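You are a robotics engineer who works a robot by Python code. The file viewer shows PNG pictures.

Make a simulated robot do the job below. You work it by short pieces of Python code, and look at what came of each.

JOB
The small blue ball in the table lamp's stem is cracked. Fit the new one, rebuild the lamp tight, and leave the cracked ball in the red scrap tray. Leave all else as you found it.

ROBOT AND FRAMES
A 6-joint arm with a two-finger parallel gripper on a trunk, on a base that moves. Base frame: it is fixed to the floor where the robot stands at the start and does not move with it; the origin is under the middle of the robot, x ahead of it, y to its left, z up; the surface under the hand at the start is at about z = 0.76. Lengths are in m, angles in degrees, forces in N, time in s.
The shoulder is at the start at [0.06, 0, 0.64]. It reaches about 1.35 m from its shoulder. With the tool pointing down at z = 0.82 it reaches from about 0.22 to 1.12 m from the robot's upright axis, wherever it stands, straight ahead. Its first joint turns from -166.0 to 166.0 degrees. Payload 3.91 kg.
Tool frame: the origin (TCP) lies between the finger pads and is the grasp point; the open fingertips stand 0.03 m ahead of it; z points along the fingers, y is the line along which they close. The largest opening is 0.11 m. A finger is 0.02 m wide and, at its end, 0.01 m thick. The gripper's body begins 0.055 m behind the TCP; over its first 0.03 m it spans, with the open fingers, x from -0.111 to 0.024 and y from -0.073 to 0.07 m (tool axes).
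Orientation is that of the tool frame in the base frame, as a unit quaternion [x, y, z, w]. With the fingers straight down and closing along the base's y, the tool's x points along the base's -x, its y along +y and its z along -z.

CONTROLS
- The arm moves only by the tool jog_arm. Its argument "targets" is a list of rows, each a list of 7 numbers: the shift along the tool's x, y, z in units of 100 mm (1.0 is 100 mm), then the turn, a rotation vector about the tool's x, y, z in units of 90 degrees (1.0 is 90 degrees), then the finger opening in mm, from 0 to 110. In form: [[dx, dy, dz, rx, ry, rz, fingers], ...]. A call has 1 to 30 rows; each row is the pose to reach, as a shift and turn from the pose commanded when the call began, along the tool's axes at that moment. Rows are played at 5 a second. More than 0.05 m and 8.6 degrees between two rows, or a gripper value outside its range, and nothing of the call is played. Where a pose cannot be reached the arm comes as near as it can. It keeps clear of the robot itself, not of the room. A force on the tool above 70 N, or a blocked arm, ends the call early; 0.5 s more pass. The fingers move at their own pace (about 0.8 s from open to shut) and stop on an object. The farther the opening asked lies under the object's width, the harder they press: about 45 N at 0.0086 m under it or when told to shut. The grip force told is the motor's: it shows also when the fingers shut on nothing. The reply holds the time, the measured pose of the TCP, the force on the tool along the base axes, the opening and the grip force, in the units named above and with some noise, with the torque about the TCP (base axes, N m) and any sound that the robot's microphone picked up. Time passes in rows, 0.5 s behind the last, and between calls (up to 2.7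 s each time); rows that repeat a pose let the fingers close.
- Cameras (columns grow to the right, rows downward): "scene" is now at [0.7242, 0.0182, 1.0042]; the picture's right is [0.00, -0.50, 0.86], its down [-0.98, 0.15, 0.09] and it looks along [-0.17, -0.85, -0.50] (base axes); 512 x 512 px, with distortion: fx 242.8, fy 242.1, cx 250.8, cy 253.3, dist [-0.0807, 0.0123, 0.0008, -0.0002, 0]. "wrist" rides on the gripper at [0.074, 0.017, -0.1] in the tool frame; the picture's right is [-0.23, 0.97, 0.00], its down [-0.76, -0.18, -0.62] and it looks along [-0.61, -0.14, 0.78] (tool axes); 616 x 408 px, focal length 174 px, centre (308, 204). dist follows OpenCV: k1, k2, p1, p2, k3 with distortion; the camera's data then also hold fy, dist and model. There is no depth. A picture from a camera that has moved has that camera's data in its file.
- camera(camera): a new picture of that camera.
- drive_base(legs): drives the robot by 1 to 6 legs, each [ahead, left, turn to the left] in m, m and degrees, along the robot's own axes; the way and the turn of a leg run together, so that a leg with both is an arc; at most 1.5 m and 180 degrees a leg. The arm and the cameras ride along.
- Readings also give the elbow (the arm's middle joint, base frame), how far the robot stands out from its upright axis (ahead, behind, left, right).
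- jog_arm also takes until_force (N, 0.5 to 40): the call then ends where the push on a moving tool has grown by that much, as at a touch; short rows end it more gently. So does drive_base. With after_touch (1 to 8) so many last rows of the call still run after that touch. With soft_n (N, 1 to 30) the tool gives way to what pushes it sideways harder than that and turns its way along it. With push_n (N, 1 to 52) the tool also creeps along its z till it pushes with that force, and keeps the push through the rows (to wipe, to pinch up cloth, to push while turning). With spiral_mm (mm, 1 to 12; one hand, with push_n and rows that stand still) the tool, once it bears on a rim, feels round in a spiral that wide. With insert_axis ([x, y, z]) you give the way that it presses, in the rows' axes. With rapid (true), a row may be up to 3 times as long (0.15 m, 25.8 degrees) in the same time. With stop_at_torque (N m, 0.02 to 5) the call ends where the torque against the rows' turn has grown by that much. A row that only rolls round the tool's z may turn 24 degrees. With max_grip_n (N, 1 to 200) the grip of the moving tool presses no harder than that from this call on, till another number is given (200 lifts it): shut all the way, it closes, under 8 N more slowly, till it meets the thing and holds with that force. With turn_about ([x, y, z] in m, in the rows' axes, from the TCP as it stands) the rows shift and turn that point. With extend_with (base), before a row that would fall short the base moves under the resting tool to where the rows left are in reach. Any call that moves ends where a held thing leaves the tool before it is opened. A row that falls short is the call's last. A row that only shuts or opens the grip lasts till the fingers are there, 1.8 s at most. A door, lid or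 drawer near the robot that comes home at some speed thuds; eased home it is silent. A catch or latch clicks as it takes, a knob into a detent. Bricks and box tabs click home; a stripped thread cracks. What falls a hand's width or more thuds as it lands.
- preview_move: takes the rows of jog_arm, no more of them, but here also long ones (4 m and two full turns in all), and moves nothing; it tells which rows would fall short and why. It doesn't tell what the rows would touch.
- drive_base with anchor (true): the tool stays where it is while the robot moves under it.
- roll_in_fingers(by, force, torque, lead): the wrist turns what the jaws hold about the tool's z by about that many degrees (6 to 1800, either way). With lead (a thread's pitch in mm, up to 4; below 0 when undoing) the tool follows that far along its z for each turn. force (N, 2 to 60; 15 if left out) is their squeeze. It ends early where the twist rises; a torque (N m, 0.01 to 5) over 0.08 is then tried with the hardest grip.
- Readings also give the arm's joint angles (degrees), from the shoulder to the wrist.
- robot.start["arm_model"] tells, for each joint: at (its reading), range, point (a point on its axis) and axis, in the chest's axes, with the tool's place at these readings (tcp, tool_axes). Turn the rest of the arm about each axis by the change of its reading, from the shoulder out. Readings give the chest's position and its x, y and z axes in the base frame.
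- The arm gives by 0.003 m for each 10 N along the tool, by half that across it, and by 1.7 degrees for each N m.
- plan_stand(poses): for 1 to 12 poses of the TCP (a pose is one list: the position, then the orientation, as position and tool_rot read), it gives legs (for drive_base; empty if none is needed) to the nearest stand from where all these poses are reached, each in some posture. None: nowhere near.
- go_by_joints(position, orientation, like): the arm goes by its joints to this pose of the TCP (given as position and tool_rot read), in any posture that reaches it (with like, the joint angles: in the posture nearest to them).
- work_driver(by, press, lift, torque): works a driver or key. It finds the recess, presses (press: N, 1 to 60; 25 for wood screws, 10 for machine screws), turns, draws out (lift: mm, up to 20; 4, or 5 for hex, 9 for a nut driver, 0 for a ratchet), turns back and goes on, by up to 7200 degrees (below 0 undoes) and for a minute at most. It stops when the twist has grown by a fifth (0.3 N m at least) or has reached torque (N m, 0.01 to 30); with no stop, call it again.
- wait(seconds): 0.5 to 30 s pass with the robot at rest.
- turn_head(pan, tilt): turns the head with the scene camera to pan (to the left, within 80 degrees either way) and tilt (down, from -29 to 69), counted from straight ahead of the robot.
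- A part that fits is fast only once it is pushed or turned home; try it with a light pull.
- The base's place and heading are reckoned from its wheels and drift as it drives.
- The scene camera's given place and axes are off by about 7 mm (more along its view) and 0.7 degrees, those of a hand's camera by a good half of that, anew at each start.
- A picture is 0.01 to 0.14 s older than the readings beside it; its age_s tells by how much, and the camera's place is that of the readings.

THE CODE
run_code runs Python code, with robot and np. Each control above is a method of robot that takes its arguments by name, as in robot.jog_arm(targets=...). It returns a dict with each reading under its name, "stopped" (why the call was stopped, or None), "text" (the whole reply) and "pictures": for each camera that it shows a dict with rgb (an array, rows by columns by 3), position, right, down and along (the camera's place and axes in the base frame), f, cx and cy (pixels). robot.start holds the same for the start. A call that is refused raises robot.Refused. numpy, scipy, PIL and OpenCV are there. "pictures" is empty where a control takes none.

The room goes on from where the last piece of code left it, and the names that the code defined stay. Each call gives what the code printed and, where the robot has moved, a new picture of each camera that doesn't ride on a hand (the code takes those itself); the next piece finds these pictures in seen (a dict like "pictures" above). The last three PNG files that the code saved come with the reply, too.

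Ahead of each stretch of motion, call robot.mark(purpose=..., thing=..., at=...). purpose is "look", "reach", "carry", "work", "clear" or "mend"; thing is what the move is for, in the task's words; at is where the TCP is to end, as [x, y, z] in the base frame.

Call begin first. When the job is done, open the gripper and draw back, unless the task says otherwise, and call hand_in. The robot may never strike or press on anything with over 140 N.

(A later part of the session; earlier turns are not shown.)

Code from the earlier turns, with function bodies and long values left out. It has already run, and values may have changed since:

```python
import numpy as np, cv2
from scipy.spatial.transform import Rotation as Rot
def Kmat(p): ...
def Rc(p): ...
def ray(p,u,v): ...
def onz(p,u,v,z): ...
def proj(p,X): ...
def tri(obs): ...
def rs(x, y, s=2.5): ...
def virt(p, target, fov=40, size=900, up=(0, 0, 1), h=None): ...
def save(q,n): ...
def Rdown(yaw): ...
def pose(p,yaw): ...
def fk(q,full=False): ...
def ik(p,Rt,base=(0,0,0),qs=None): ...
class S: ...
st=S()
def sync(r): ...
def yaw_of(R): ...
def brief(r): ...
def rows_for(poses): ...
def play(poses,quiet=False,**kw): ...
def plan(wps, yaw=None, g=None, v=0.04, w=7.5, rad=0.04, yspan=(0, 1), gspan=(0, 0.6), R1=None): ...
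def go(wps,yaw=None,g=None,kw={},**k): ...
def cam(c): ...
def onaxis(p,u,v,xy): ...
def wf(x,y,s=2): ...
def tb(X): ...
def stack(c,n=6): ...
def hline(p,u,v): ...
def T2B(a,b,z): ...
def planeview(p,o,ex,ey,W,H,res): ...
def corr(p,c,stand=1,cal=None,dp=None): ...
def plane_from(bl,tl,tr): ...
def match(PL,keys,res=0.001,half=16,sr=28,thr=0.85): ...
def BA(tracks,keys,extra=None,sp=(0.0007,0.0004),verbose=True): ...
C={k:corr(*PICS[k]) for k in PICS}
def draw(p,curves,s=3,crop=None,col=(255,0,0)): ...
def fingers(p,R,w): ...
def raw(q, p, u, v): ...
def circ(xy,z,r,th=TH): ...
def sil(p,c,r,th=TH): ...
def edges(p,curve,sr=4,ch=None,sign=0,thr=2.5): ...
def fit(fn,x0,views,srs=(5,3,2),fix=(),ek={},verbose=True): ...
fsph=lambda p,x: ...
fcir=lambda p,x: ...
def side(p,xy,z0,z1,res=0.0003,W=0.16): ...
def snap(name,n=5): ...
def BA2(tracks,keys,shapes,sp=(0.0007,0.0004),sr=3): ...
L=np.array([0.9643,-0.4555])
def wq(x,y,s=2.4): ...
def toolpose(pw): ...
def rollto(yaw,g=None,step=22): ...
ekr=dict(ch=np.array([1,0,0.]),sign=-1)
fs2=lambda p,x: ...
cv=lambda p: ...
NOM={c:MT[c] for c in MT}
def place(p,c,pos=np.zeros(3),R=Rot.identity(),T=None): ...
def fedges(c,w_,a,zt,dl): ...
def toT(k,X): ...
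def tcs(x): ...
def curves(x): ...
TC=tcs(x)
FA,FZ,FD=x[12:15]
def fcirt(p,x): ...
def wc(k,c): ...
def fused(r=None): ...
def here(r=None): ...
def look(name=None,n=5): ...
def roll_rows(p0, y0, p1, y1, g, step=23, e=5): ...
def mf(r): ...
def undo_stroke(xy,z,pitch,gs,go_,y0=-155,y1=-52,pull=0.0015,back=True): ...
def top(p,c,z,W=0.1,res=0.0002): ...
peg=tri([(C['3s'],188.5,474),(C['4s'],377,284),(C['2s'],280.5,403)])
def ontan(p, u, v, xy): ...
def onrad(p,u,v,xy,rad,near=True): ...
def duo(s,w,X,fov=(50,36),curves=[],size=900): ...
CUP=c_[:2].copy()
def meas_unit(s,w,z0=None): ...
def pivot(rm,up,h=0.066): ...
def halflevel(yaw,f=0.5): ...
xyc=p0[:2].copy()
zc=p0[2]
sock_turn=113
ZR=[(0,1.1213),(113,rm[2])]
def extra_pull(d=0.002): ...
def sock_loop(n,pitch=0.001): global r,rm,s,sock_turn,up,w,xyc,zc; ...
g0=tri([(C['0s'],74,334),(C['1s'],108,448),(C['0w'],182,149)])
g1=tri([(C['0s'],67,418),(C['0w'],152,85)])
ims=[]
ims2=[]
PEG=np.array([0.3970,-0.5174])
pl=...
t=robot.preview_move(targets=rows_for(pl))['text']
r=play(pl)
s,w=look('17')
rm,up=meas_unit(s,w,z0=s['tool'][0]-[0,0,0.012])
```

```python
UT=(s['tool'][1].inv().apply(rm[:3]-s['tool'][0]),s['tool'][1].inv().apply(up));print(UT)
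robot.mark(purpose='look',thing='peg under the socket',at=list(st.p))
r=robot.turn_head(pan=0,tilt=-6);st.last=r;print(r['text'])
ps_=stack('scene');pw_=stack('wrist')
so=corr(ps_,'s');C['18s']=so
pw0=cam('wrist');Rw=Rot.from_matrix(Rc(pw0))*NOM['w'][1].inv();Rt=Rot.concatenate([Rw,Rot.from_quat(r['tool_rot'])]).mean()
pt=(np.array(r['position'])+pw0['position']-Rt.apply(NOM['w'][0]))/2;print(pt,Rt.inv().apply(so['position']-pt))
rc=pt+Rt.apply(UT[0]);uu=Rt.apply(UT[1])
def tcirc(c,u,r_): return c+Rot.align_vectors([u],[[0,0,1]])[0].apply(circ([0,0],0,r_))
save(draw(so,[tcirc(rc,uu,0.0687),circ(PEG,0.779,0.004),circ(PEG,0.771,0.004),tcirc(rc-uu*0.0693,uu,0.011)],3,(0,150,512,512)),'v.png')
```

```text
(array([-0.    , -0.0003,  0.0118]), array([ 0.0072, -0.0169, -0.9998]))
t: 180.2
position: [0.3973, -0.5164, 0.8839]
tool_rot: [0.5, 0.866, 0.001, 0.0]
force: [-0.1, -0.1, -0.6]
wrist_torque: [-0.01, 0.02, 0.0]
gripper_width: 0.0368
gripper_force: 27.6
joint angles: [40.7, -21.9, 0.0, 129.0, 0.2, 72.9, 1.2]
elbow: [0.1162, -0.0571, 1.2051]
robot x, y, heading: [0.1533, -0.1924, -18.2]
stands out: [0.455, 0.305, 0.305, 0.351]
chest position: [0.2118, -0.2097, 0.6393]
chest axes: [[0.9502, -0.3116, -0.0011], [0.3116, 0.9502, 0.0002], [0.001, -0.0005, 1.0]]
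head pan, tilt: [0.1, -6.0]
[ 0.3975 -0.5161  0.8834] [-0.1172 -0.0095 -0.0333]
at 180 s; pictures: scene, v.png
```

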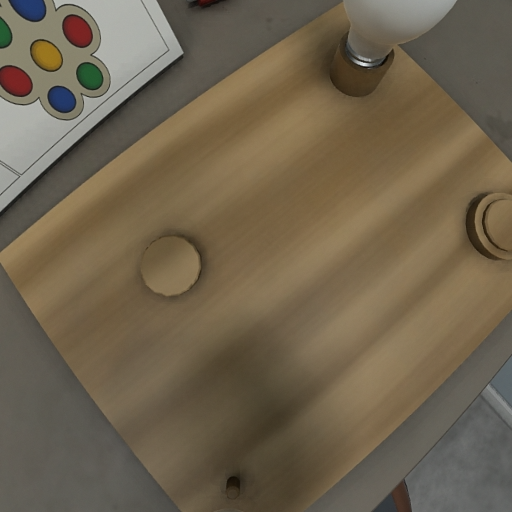

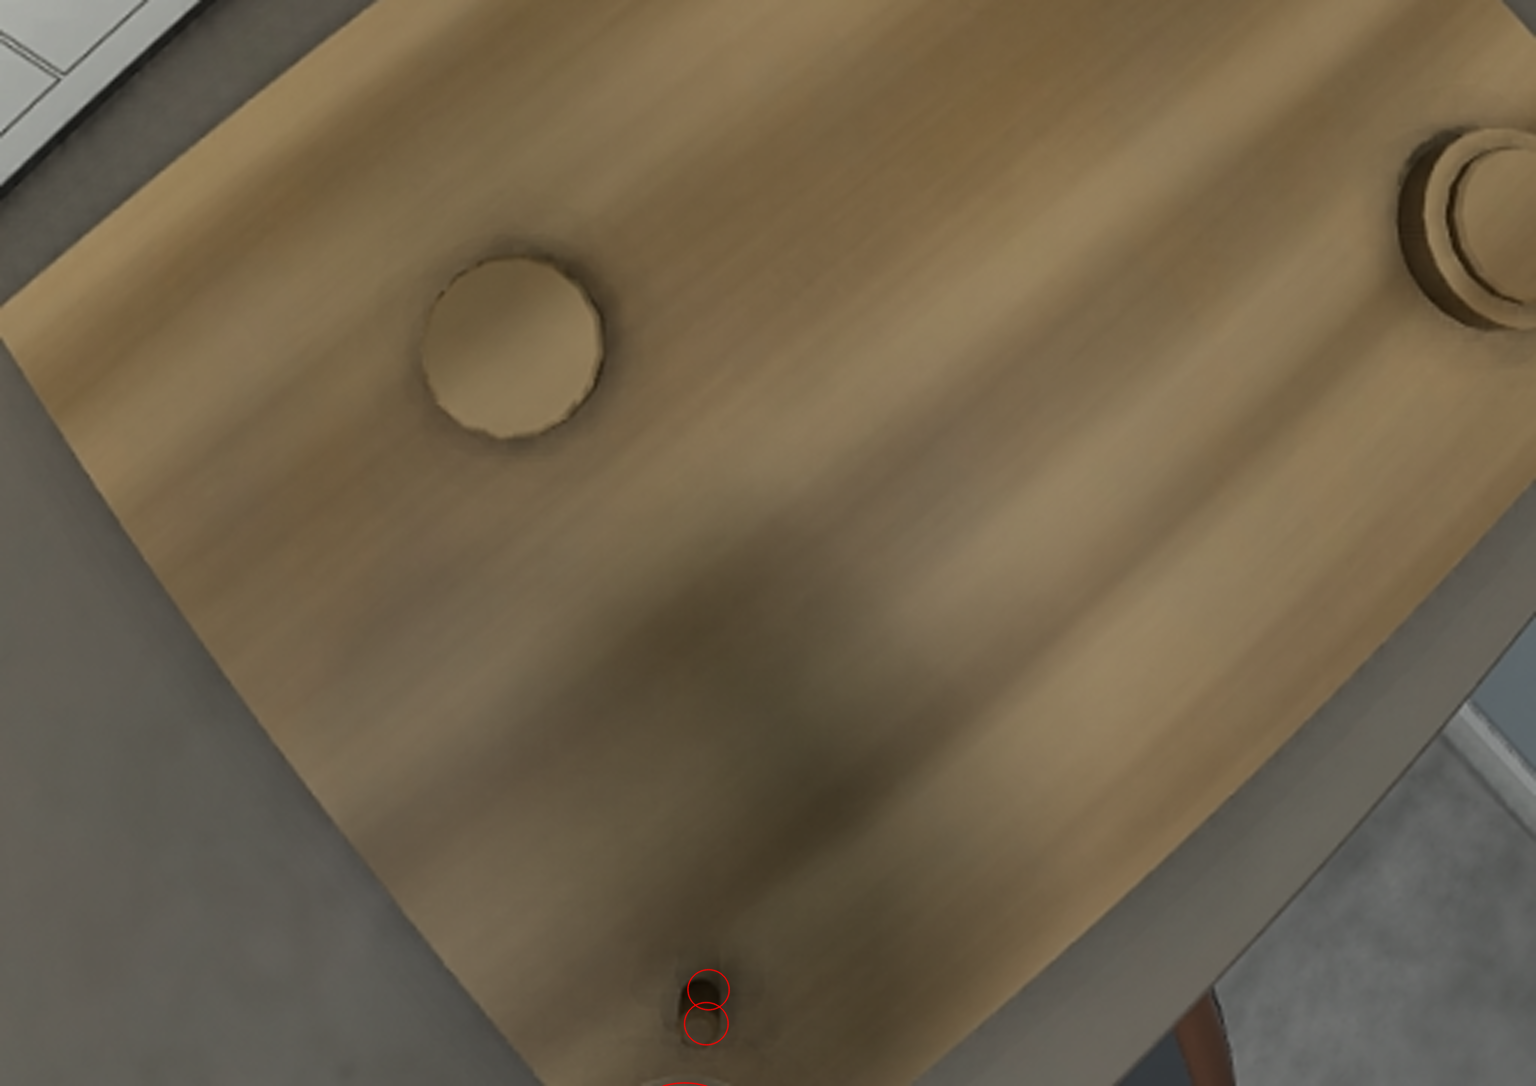

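```python
def headT(tilt):
    Rr=Rot.from_rotvec([0,np.radians(tilt-28.1),0]);pv_=NOM['s'][0]-0.098*NOM['s'][1].apply([0,0,1])+0.025*NOM['s'][1].apply([0,1,0])
    return (pv_+Rr.apply(TC['s'][0]-pv_),Rr*TC['s'][1])
T6=headT(-6.0);print(T6[0],(Rt.inv()*Rot.from_matrix(Rc(so))*T6[1].inv()).as_rotvec())
tpf,tRf=C['17s']['tool']
s6=place(ps_,'s',tpf,tRf,T=T6)
q=virt(s6,np.r_[PEG,0.775],10,900)
def pegdraw(xy,z0,z1,r_): return [circ(xy,z0,r_),circ(xy,z1,r_)]
q['rgb']=np.clip(q['rgb']*2.0,0,255).astype(np.uint8)
save(np.hstack([q['rgb'],draw(q,pegdraw(PEG,0.771,0.779,0.004),1)]),'v.png')
print(fit(fcir,[*CUP,0.771,0.0185],[s6],srs=(3,2),fix=(2,)), fit(fcir,[0.4913,-0.6084,0.775,0.018],[s6],srs=(5,3,2),fix=(2,)),fit(fcir,[0.4913,-0.6084,0.775,0.018],[s6,C['3s'],C['4s'],C['3w']],srs=(3,2)))
```

```text
[-0.1174 -0.0088 -0.0327] [-0.0006 -0.0004  0.0028]
[ 0.4547 -0.7832  0.771   0.018 ] n [66] med px 0.23
[ 0.4924 -0.607   0.775   0.0174] n [73] med px 0.27
[ 0.4925 -0.6079  0.7766  0.0177] n [73, 73, 73, 73] med px 0.32
[ 0.4547 -0.7832  0.771   0.018 ] [ 0.4924 -0.607   0.775   0.0174] [ 0.4925 -0.6079  0.7766  0.0177]
at 180 s; pictures: v.png
```

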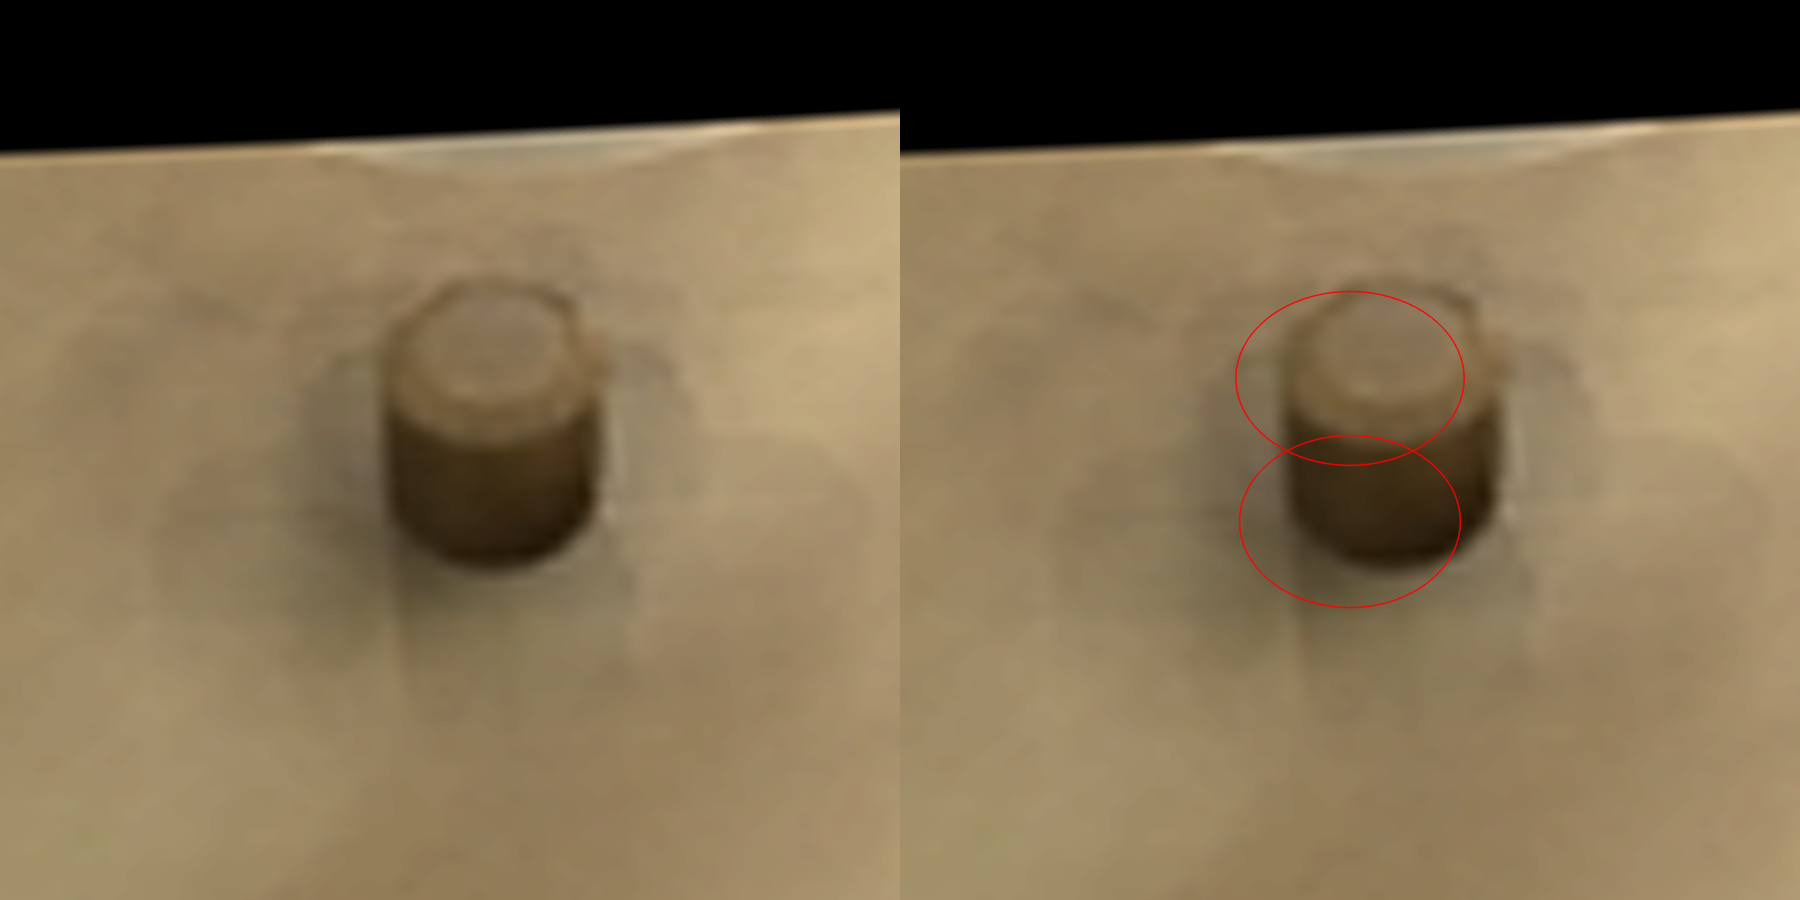

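```python
for z in(0.771,0.7725,0.774): print(z,onz(q,493,488,z),onz(q,493,570,z))
print(onaxis(q,494,345,onz(q,493,488,0.7725)[:2]),ontan(q,384,400,onz(q,493,488,0.7725)[:2]),ontan(q,604,400,onz(q,493,488,0.7725)[:2]))
cb_=rm[:3]-up*0.0693;print('cap bottom',cb_,proj(q,cb_),onaxis(q,520,172,cb_[:2]))
save(draw(q,[tcirc(cb_,up,r_) for r_ in(0.011,0.013)]+[tcirc(cb_+up*0.005,up,0.0165)],1),'v.png')
```

```text
0.771 [ 0.3978 -0.5154  0.771 ] [ 0.3994 -0.5188  0.771 ]
0.7725 [ 0.3983 -0.5165  0.7725] [ 0.3999 -0.5199  0.7725]
0.774 [ 0.3988 -0.5176  0.774 ] [ 0.4004 -0.5209  0.774 ]
(np.float64(0.7804), np.float64(-0.0)) (np.float64(0.7775), np.float64(-0.0039)) (np.float64(0.7776), np.float64(0.0039))
cap bottom [ 0.3984 -0.516   0.8027] [[ 509.1392 -126.0207]] (np.float64(0.7889), np.float64(0.0005))
at 180 s; pictures: v.png
```

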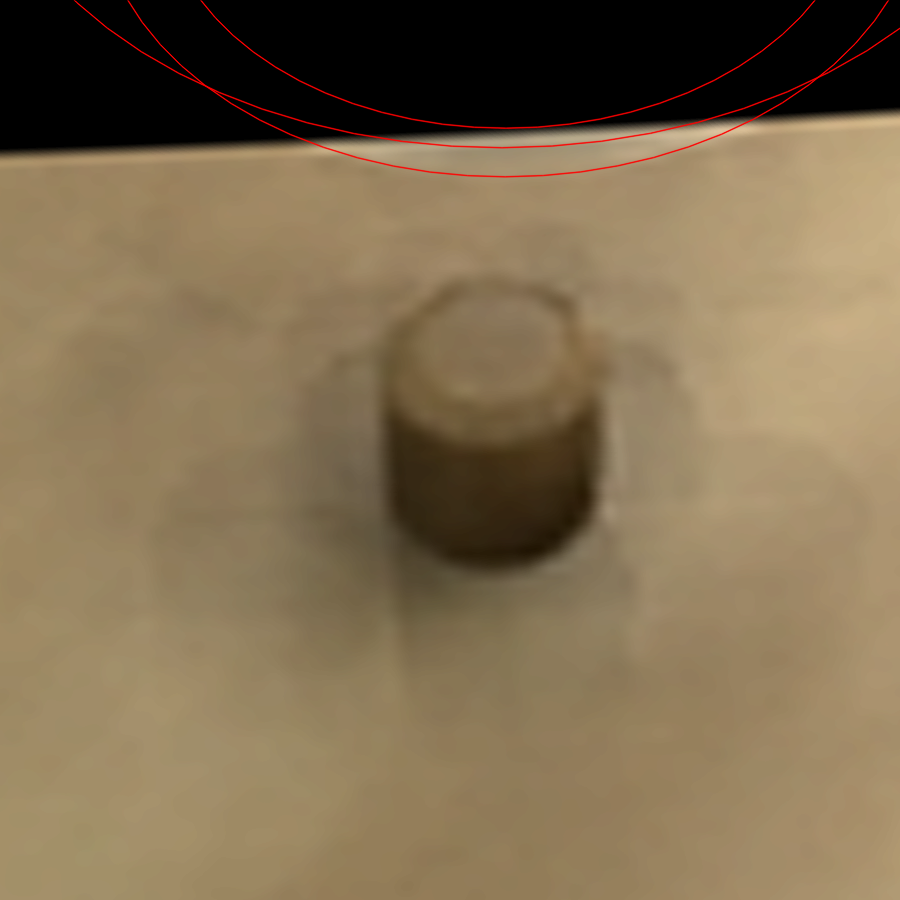

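```python
robot.mark(purpose='carry',thing='lamp socket with shade',at=[*PEG,0.853])
st.p,st.R=tpf.copy(),tRf
xy=st.p[:2]+[-0.0002,-0.0005]
r=play([(np.r_[xy,z],st.R,31) for z in np.r_[0.880,0.875,0.870,0.866,np.arange(0.863,0.849,-0.002)]],until_force=2.5)
ps_=stack('scene');w=place(stack('wrist'),'w',r['position'],Rot.from_quat(r['tool_rot']))
rm=fit(fcirt,np.r_[np.array(r['position'])-[0,0,0.012],0.0687,0,0],[w],fix=(3,),ek=ekr)
save(cv2.resize(ps_['rgb'][300:],None,fx=3,fy=3,interpolation=cv2.INTER_CUBIC),'v.png')
```

```text
t 183.0 p [0.3961, -0.518, 0.8543] yaw -60.0 z [-0.002  0.001 -1.   ] F [0.0, 0.3, 0.0] T [-0.04, 0.04, 0.03] w 0.0368 28.0 q [40.8, -21.1, 0.0, 131.7, 0.1, 69.4, 1.2] stop stopped in row 12: the force on the tool changed by as much as was asked; the commanded pose now lies on the row's line, as far along as the tool got ["joints allow a turn about the tool's z of: [170.0, -170.0]", "stopped in row 12: the force on the tool changed by as much as was asked; the commanded pose now lies on the row's line, as far along as the tool got"]
[ 0.3961 -0.5182  0.8426  0.0687  0.0083 -0.0105] n [55] med px 0.01
at 183 s; pictures: scene, v.png
```

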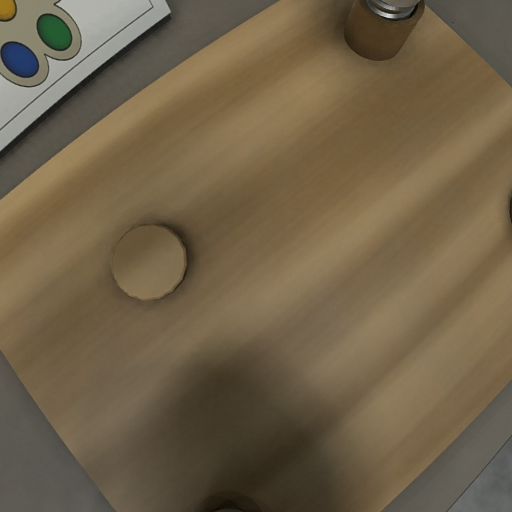

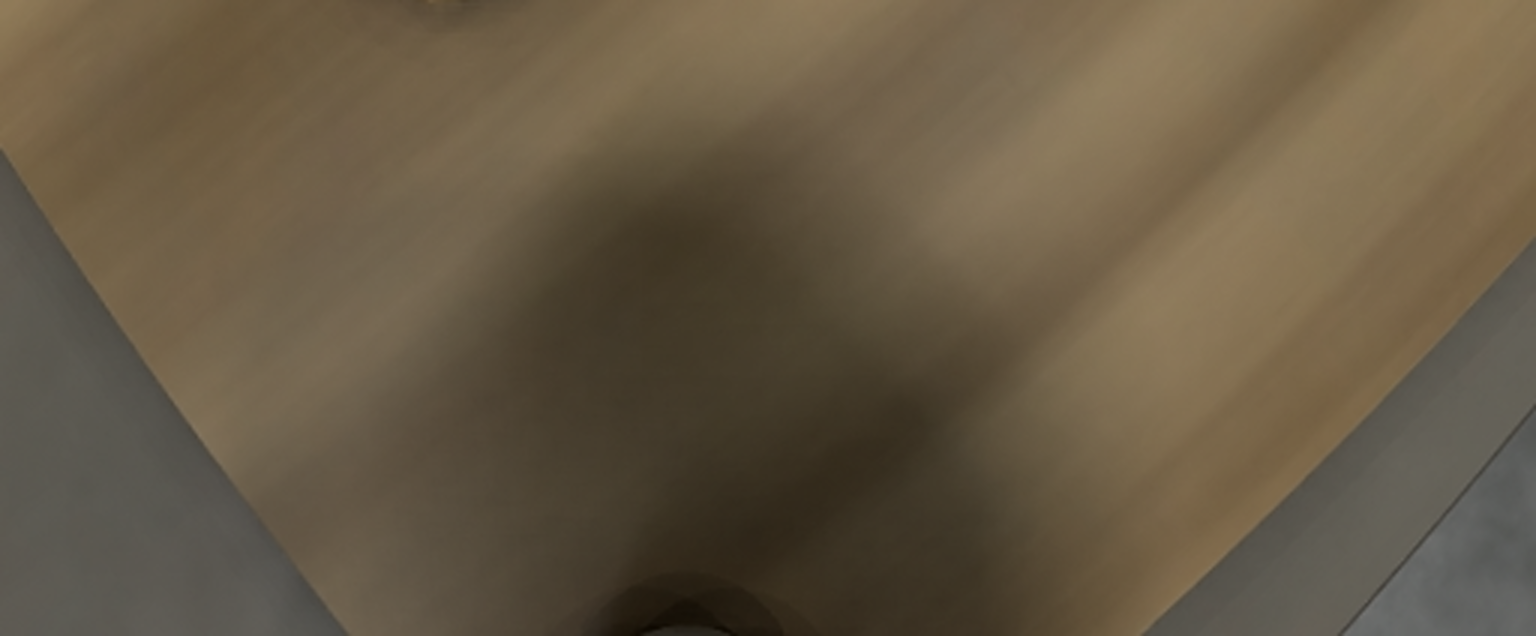

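```python
sync(r);st.R=Rdown(yaw_of(st.R))
robot.mark(purpose='clear',thing='lamp socket with shade',at=[*PEG,0.90])
r=play([(st.p.copy(),st.R,48)])
r=robot.turn_head(pan=0,tilt=28);st.last=r;print(r['head pan, tilt'])
s,w=look('19');rm,up=meas_unit(s,w,z0=s['tool'][0]-[0,0,0.012]);print(rm,s['tool'][0])
for p in(s,w): fit(fcirt,rm,[p],fix=(3,),ek=ekr)
UNIT_PARK=rm.copy()
def fcheck(s,w_):
    p=place(s,'s');out=[]
    for e in fedges('s',w_,FA,FZ,FD):
        q_,nr,ok=edges(p,e,2.5);out.append(np.round(np.median(((q_-proj(p,e))*np.abs(nr))[ok],0),2) if ok.sum()>2 else None)
    return out
print(fcheck(s,0.048));print(fcheck(C['14s'],0.047))
```

```text
t 183.6 p [0.3969, -0.5176, 0.8546] yaw -60.0 z [-0.002  0.001 -1.   ] F [-0.3, -0.6, -0.4] T [0.0, 0.02, 0.0] w 0.0476 0.0 q [40.8, -21.0, 0.0, 131.6, 0.0, 69.4, 1.1] stop None ['mean force: [0.12, -0.28, -0.14]', "joints allow a turn about the tool's z of: [170.0, -170.0]"]
[0.1, 27.9]
[ 0.3967 -0.5168  0.8429  0.0687  0.0048 -0.0118] [ 0.3965 -0.5177  0.8545]
[ 0.3962 -0.5164  0.8429  0.0687  0.0018 -0.016 ] n [44] med px 0.18
[ 0.3967 -0.5169  0.8429  0.0687  0.0051 -0.0127] n [57] med px 0.01
[array([0.86, 0.15]), array([ 0.09, -0.01]), array([-0. ,  1.5]), array([-1.06,  0.05]), array([-0.2, -0. ]), array([0. , 1.1])]
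[array([1.03, 0.17]), array([ 0.84, -0.06]), array([-0. ,  0.3]), array([ 0.38, -0.02]), array([0.49, 0.01]), array([-0. , -0.5])]
at 185 s; pictures: scene
```

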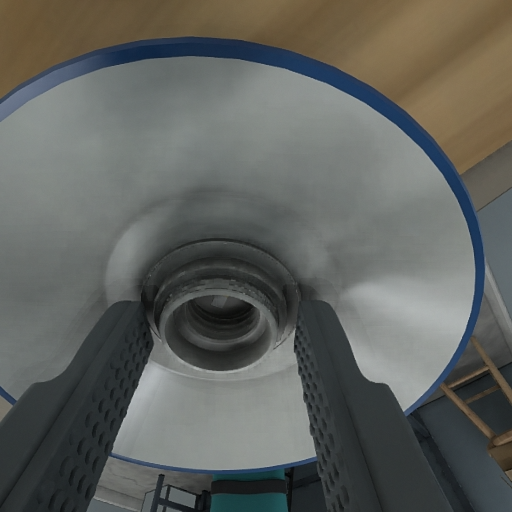

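```python
BASE_S=(NOM['s'],TC['s'])
def headT(tilt):
    N,T=BASE_S;Rr=Rot.from_rotvec([0,np.radians(tilt-28.1),0]);pv_=N[0]-0.098*N[1].apply([0,0,1])+0.025*N[1].apply([0,1,0])
    return (pv_+Rr.apply(T[0]-pv_),Rr*T[1]),(pv_+Rr.apply(N[0]-pv_),Rr*N[1])
def sethead(t): TC['s'],NOM['s']=headT(t)
def tipres(s,w_):
    p=place(s,'s');o=[]
    for e in fedges('s',w_,FA,FZ,FD)[2::3]:
        q_,nr,ok=edges(p,e,2.5);o+=list((q_-proj(p,e))[ok,1])
    return np.mean(o)
ref=[tipres(C[k],w_) for k,w_ in(('14s',.047),('13s',.05),('12s',.068),('9s',.053),('10s',.053))];print(ref)
for t in(28.1,27.9,27.8):
    sethead(t);print(t,tipres(s,0.048),fit(fcirt,rm,[place(s,'s',*s['tool'])],fix=(3,),ek=ekr,verbose=False))
sethead(27.9)
here();robot.mark(purpose='reach',thing='knurled nut',at=[*L,1.072])
pl=plan([np.r_[st.p[:2],0.95],T2B(0.2,-0.32,1.07),T2B(0.46,-0.2,1.13),np.r_[L,1.13],np.r_[L,1.10]],yaw=-168,g=40,v=0.042,rad=[0.04,0.1,0.08,0.025],yspan=(0.1,0.9),gspan=(0.3,0.7))
t=robot.preview_move(targets=rows_for(pl))['text'];print(len(pl),t);assert t.startswith('every')
r=play(pl)
s,w=look('20');print(s['tool'][0])
save(duo(s,w,np.r_[L,1.04],fov=(34,26),curves=[circ(L,1.052,0.013),circ(L,1.056,0.005)],size=1000),'v.png')
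```

```text
[np.float64(-0.13998492338802748), np.float64(0.06000086281681547), np.float64(-0.09998751771838102), np.float64(-0.3999798801470263), np.float64(0.040000788140520174)]
28.1 1.2777134095020604 [ 0.3962 -0.5164  0.8429  0.0687  0.0018 -0.016 ]
27.9 -0.19998996667051755 [ 0.3965 -0.5169  0.8426  0.0687 -0.0012 -0.0176]
27.8 -1.099933482991446 [ 0.3966 -0.5171  0.8425  0.0687 -0.0027 -0.0185]
20 every row is in reach
t 189.6 p [0.9637, -0.4555, 1.1012] yaw -168.0 z [ 0.  0. -1.] F [-0.5, 0.3, -0.5] T [0.0, 0.01, -0.02] w 0.0397 0.1 q [0.0, 20.9, 0.0, 59.8, 0.0, 99.0, 149.8] stop None ["joints allow a turn about the tool's z of: [20.0, -320.0]"]
[ 0.9644 -0.4563  1.1017]
at 190 s; pictures: scene, v.png
```

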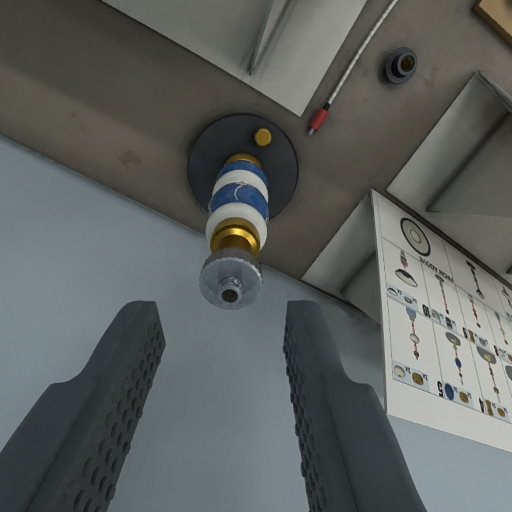

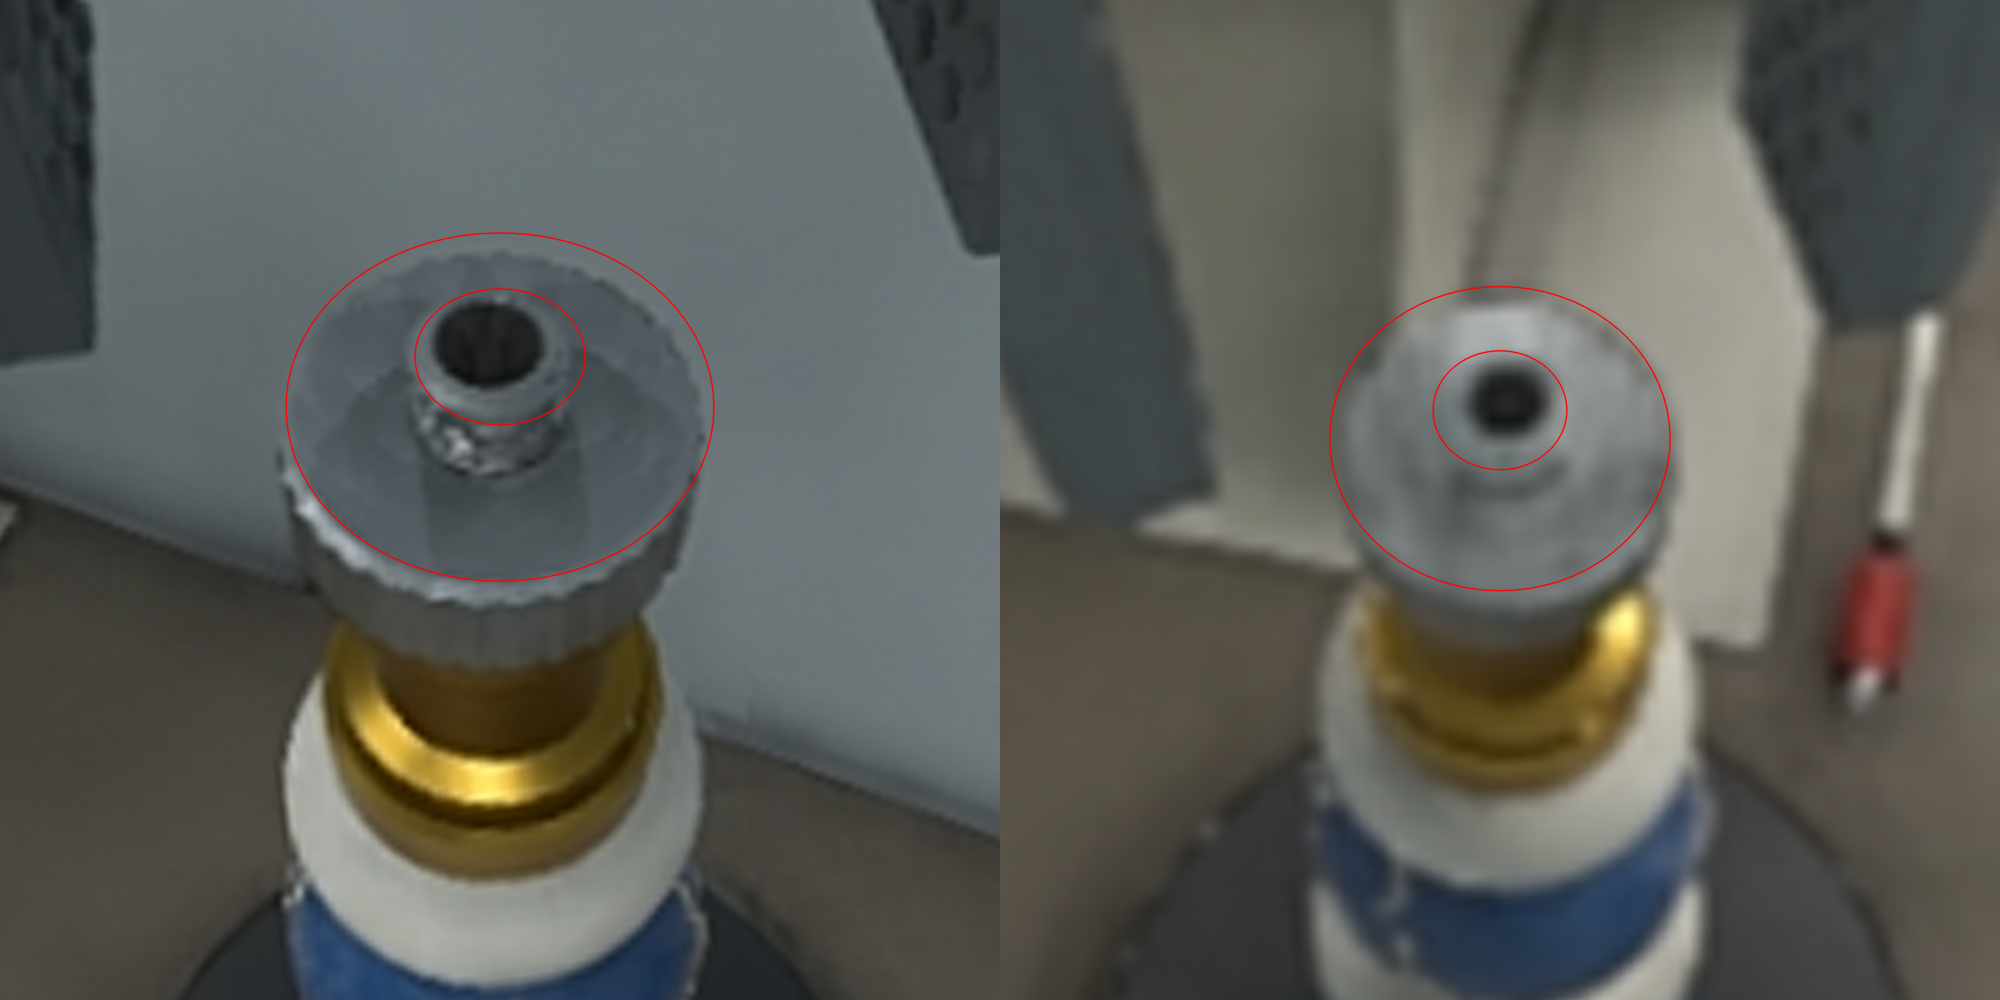

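```python
def meas_rod(s,w,x0=None,verbose=True):
    x0=np.r_[L,1.057,0.0032] if x0 is None else x0
    return fit(fcir,x0,[s,w],srs=(4,2.5,2),ek=dict(ch=np.array([1,1,1.])/1.7,sign=1),verbose=verbose)
rod=meas_rod(s,w);ROD0=rod.copy()
nut=fit(fcir,[*rod[:2],1.0505,0.013],[s,w],srs=(2,2),fix=(0,1))
o=T2B(0.715,0.46,1.03);sheet=plane_from(T2B(0.55,0.46,0.76),T2B(0.71,0.46,1.03),T2B(0.71,0.03,1.03))
im,_,_=planeview(s,sheet[0]-sheet[2]*0.03,sheet[1],sheet[2],0.46,0.37,0.0003);save(im,'v.png')
```

```text
[ 0.9641 -0.4548  1.0572  0.0032] n [73, 73] med px 0.17
[ 0.9641 -0.4548  1.0498  0.0132] n [73, 73] med px 0.36
at 190 s; pictures: v.png
```

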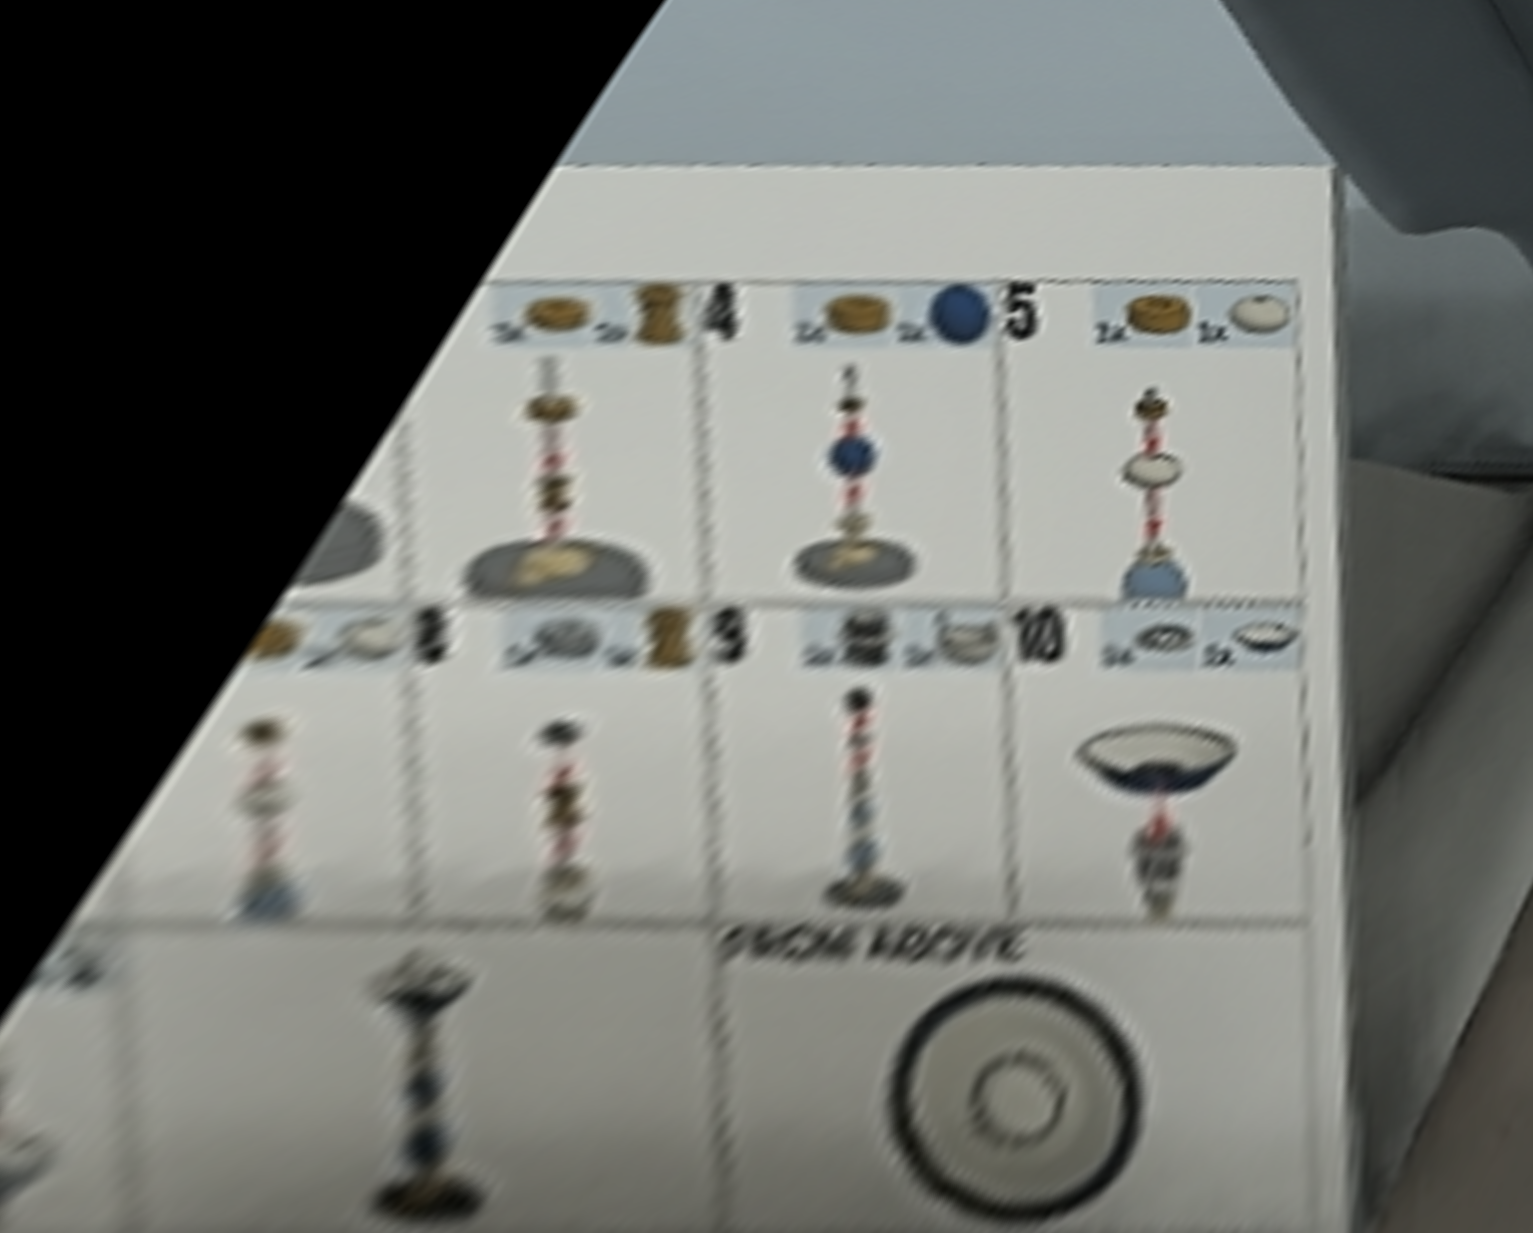

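```python
here();tgt=np.r_[rod[:2],rod[2]+0.0138]
robot.mark(purpose='reach',thing='knurled nut',at=list(tgt))
r=play(plan([tgt],yaw=-172,g=35,v=0.012)+[(tgt,Rdown(-172),35)])
s,w=look(n=3);rod=meas_rod(s,w);rel=s['tool'][0]-rod[:3];print('rel',rel)
robot.mark(purpose='work',thing='knurled nut',at=list(tgt))
tgt=tgt-(rel-[0,0,0.0138])*0.8
r=play([(tgt,Rdown(-172),35),(tgt,Rdown(-172),19)]+[(tgt,Rdown(-172+a),19) for a in(0,1,2,3,4,4,4)])
s,w=look('21');rod=meas_rod(s,w);rel=s['tool'][0]-rod[:3];print('rel',rel)
save(duo(s,w,np.r_[L,1.045],fov=(45,30),size=900),'v.png')
```

```text
t 191.0 p [0.9629, -0.4537, 1.0704] yaw -171.9 z [ 0.008  0.001 -1.   ] F [0.2, 0.0, -0.2] T [-0.01, -0.01, -0.01] w 0.0348 0.0 q [-0.1, 19.9, 0.0, 64.6, 0.2, 95.0, 153.8] stop None ["joints allow a turn about the tool's z of: [10.0, -320.0]"]
[ 0.9636 -0.4551  1.0579  0.0032] n [73, 73] med px 0.23
rel [-0.      0.001   0.0131]
t 193.5 p [0.9648, -0.4551, 1.0712] yaw -168.6 z [ 0.002  0.002 -1.   ] F [-0.6, 1.2, 0.3] T [0.02, -0.02, -0.22] w 0.0255 27.1 q [0.0, 20.0, 0.0, 64.4, 0.1, 95.3, 150.4] stop None ['mean force: [-0.14, 1.13, 0.12]', "joints allow a turn about the tool's z of: [20.0, -320.0]"]
[ 0.9646 -0.4547  1.058   0.0032] n [73, 73] med px 0.24
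rel [ 0.0002 -0.0003  0.0131]
at 194 s; pictures: scene, v.png
```

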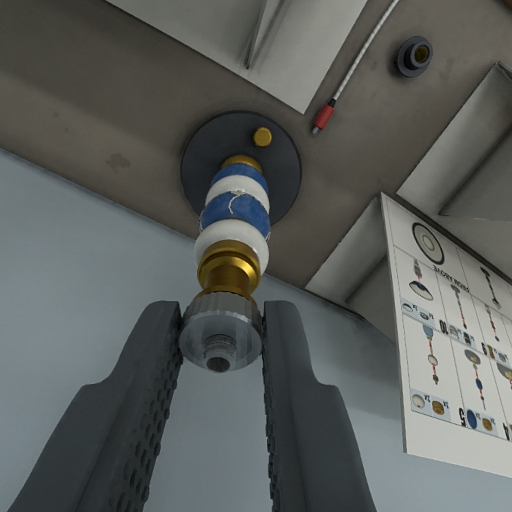

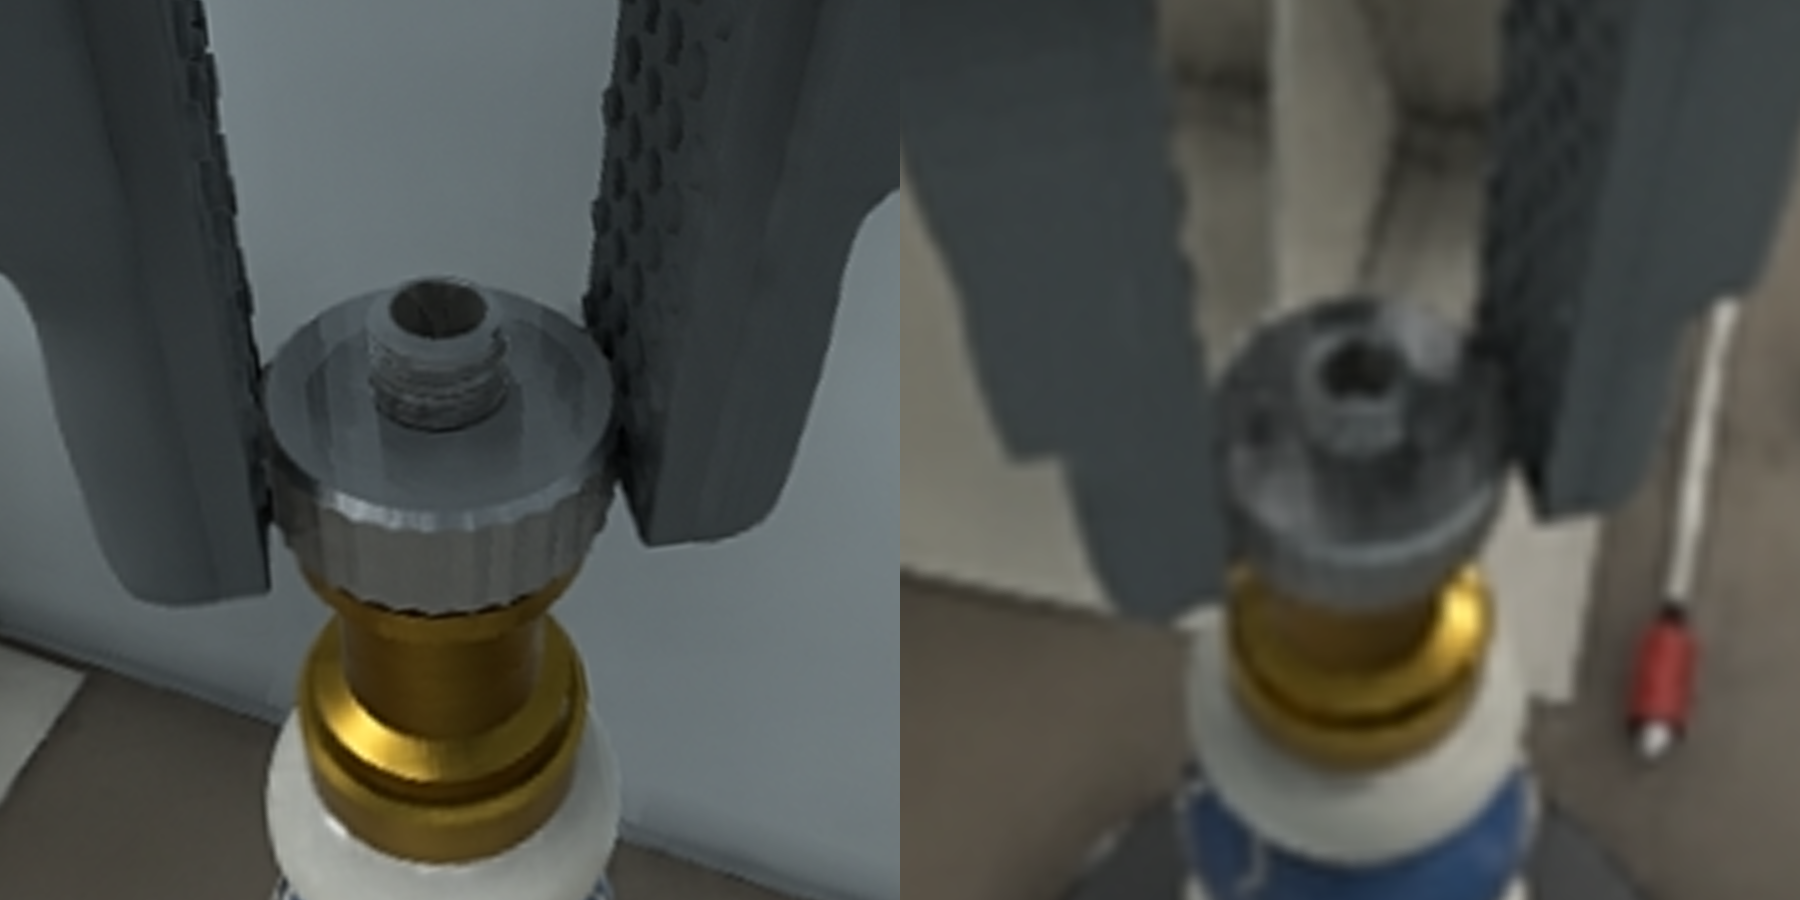

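```python
def knob(s):
    k=fit(fcir,[*KN,0.797,0.009],[s],srs=(5,3,2),fix=(2,),ek=dict(ch=np.array([1,0.5,-1.]),sign=-1),verbose=False)
    b=fit(fcir,[*L,0.779,0.079],[s],srs=(3,2),fix=(2,),verbose=False)
    return np.round(k[:2],4),np.round(b,4),round(np.degrees(np.arctan2(*(k[:2]-L)[::-1])),1)
KN=onz(C['20s'],263,136,0.797)[:2];print(knob(C['20s']),knob(s),knob(C['3s']))
r=play([(tgt,Rdown(-168+a),19) for a in(2,4,6,8,8)])
r=play([(tgt,Rdown(-160+a),19) for a in(3,6,9,12,12)])
s,w=look(n=3);print(knob(s))
```

```text
(array([ 0.9099, -0.4395]), array([ 0.9639, -0.4549,  0.779 ,  0.079 ]), np.float64(163.6)) (array([ 0.9102, -0.4393]), array([ 0.964 , -0.455 ,  0.779 ,  0.0791]), np.float64(163.3)) (array([ 0.9104, -0.4401]), array([ 0.9635, -0.4548,  0.779 ,  0.0792]), np.float64(164.0))
t 194.9 p [0.9651, -0.455, 1.0713] yaw -160.3 z [-0.002 -0.    -1.   ] F [-1.3, 3.3, -0.2] T [0.03, -0.02, -0.25] w 0.0255 27.8 q [-0.1, 20.1, 0.0, 64.3, 0.0, 95.4, 142.4] stop None ["joints allow a turn about the tool's z of: [30.0, -310.0]"]
t 196.1 p [0.9651, -0.455, 1.0714] yaw -148.3 z [-0.001 -0.002 -1.   ] F [0.5, 0.9, 0.2] T [-0.01, -0.03, -0.12] w 0.0255 27.5 q [-0.1, 20.0, 0.0, 64.3, -0.1, 95.4, 130.3] stop None ["joints allow a turn about the tool's z of: [40.0, -300.0]"]
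(array([ 0.9098, -0.4397]), array([ 0.9634, -0.4556,  0.779 ,  0.0789]), np.float64(163.8))
at 196 s; pictures: scene
```

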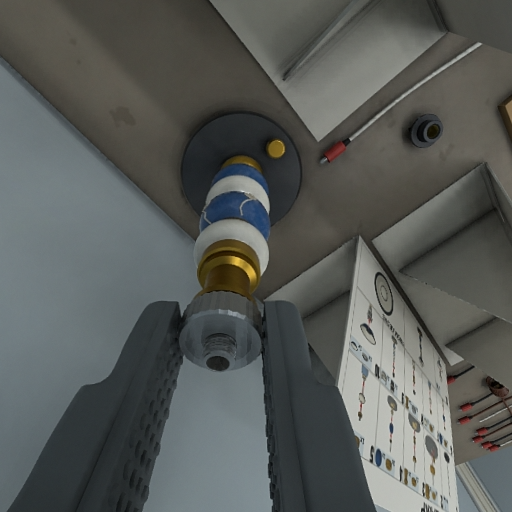

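```python
def fnut(p,x): # side silhouettes are weak; use the far top edge and near bottom edge
    return circ(x[:2],x[2],x[3])
def meas_nut(s,w,rod,z0):
    best=fit(fcir,[*rod[:2],z0,0.0122],[s,w],srs=(3,2),fix=(0,1,3),verbose=False);return best[2]
r=play(roll_rows(tgt,-148,tgt+[0,0,0.0003],-52,19),quiet=True);nut_turn=120
xyc=tgt[:2].copy();zc=tgt[2]+0.0003
def nut_loop(n,pull=0.0025):
    global xyc,zc,nut_turn,r,s,w,rod
    for i in range(n):
        zc,r=undo_stroke(xyc,zc,0.001,20.5,34,y0=-176,y1=-52,pull=pull);nut_turn+=124
        s,w=look(n=2);rod=meas_rod(s,w,verbose=False);rel=s['tool'][0]-rod[:3]
        zn=meas_nut(s,w,rod,rod[2]-0.0070+nut_turn/360e3)
        print('   turn',nut_turn,'nut top-rod tip %.4f'%(zn-rod[2]),'rel',rel,'rel-thread %.4f'%(rel[2]-nut_turn/360e3),rod)
        zc-=0.4*np.clip(rel[2]-nut_turn/360e3-0.0135,-0.001,0.001);xyc=xyc-0.4*rel[:2]
        if r['stopped'] or mf(r)[2]>-1.5: break
nut_loop(5)
save(duo(s,w,np.r_[L,1.045],fov=(45,30),size=900),'v.png')
```

```text
z 1.0722 F [-1.79  2.31 -4.42] T [0.15, 0.03, -0.06] w 0.0255 22.3 [0.9638, -0.4558, 1.0719] 202.8 None []
   turn 244 nut top-rod tip -0.0059 rel [-0.0002  0.0001  0.0151] rel-thread 0.0144 [ 0.9639 -0.4555  1.0575  0.0033]
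z 1.0722 F [-2.09  2.08 -3.43] T [0.08, -0.02, -0.05] w 0.0251 23.3 [0.9648, -0.455, 1.0739] 208.6 None []
   turn 368 nut top-rod tip -0.0055 rel [-0.0002  0.0001  0.016 ] rel-thread 0.0150 [ 0.9638 -0.455   1.0579  0.0033]
z 1.0721 F [-2.92 -0.74 -5.82] T [-0.04, 0.0, -0.03] w 0.0248 21.3 [0.9639, -0.4563, 1.0729] 213.9 None []
   turn 492 nut top-rod tip -0.0052 rel [ 0.0004 -0.0005  0.0153] rel-thread 0.0140 [ 0.9637 -0.4553  1.0573  0.0033]
z 1.0723 F [-2.58 -3.01 -6.05] T [-0.12, 0.04, -0.04] w 0.0257 23.6 [0.9637, -0.4561, 1.0725] 219.5 None []
   turn 616 nut top-rod tip -0.0049 rel [ 0.0002 -0.0003  0.0149] rel-thread 0.0132 [ 0.9637 -0.4552  1.0574  0.0033]
z 1.0727 F [-2.92  2.55 -5.57] T [0.05, 0.02, -0.01] w 0.0252 21.6 [0.9625, -0.4558, 1.0726] 225.3 None []
   turn 740 nut top-rod tip -0.0045 rel [-0.0001  0.0001  0.016 ] rel-thread 0.0140 [ 0.9635 -0.4556  1.0574  0.0033]
at 225 s; pictures: scene, v.png
```

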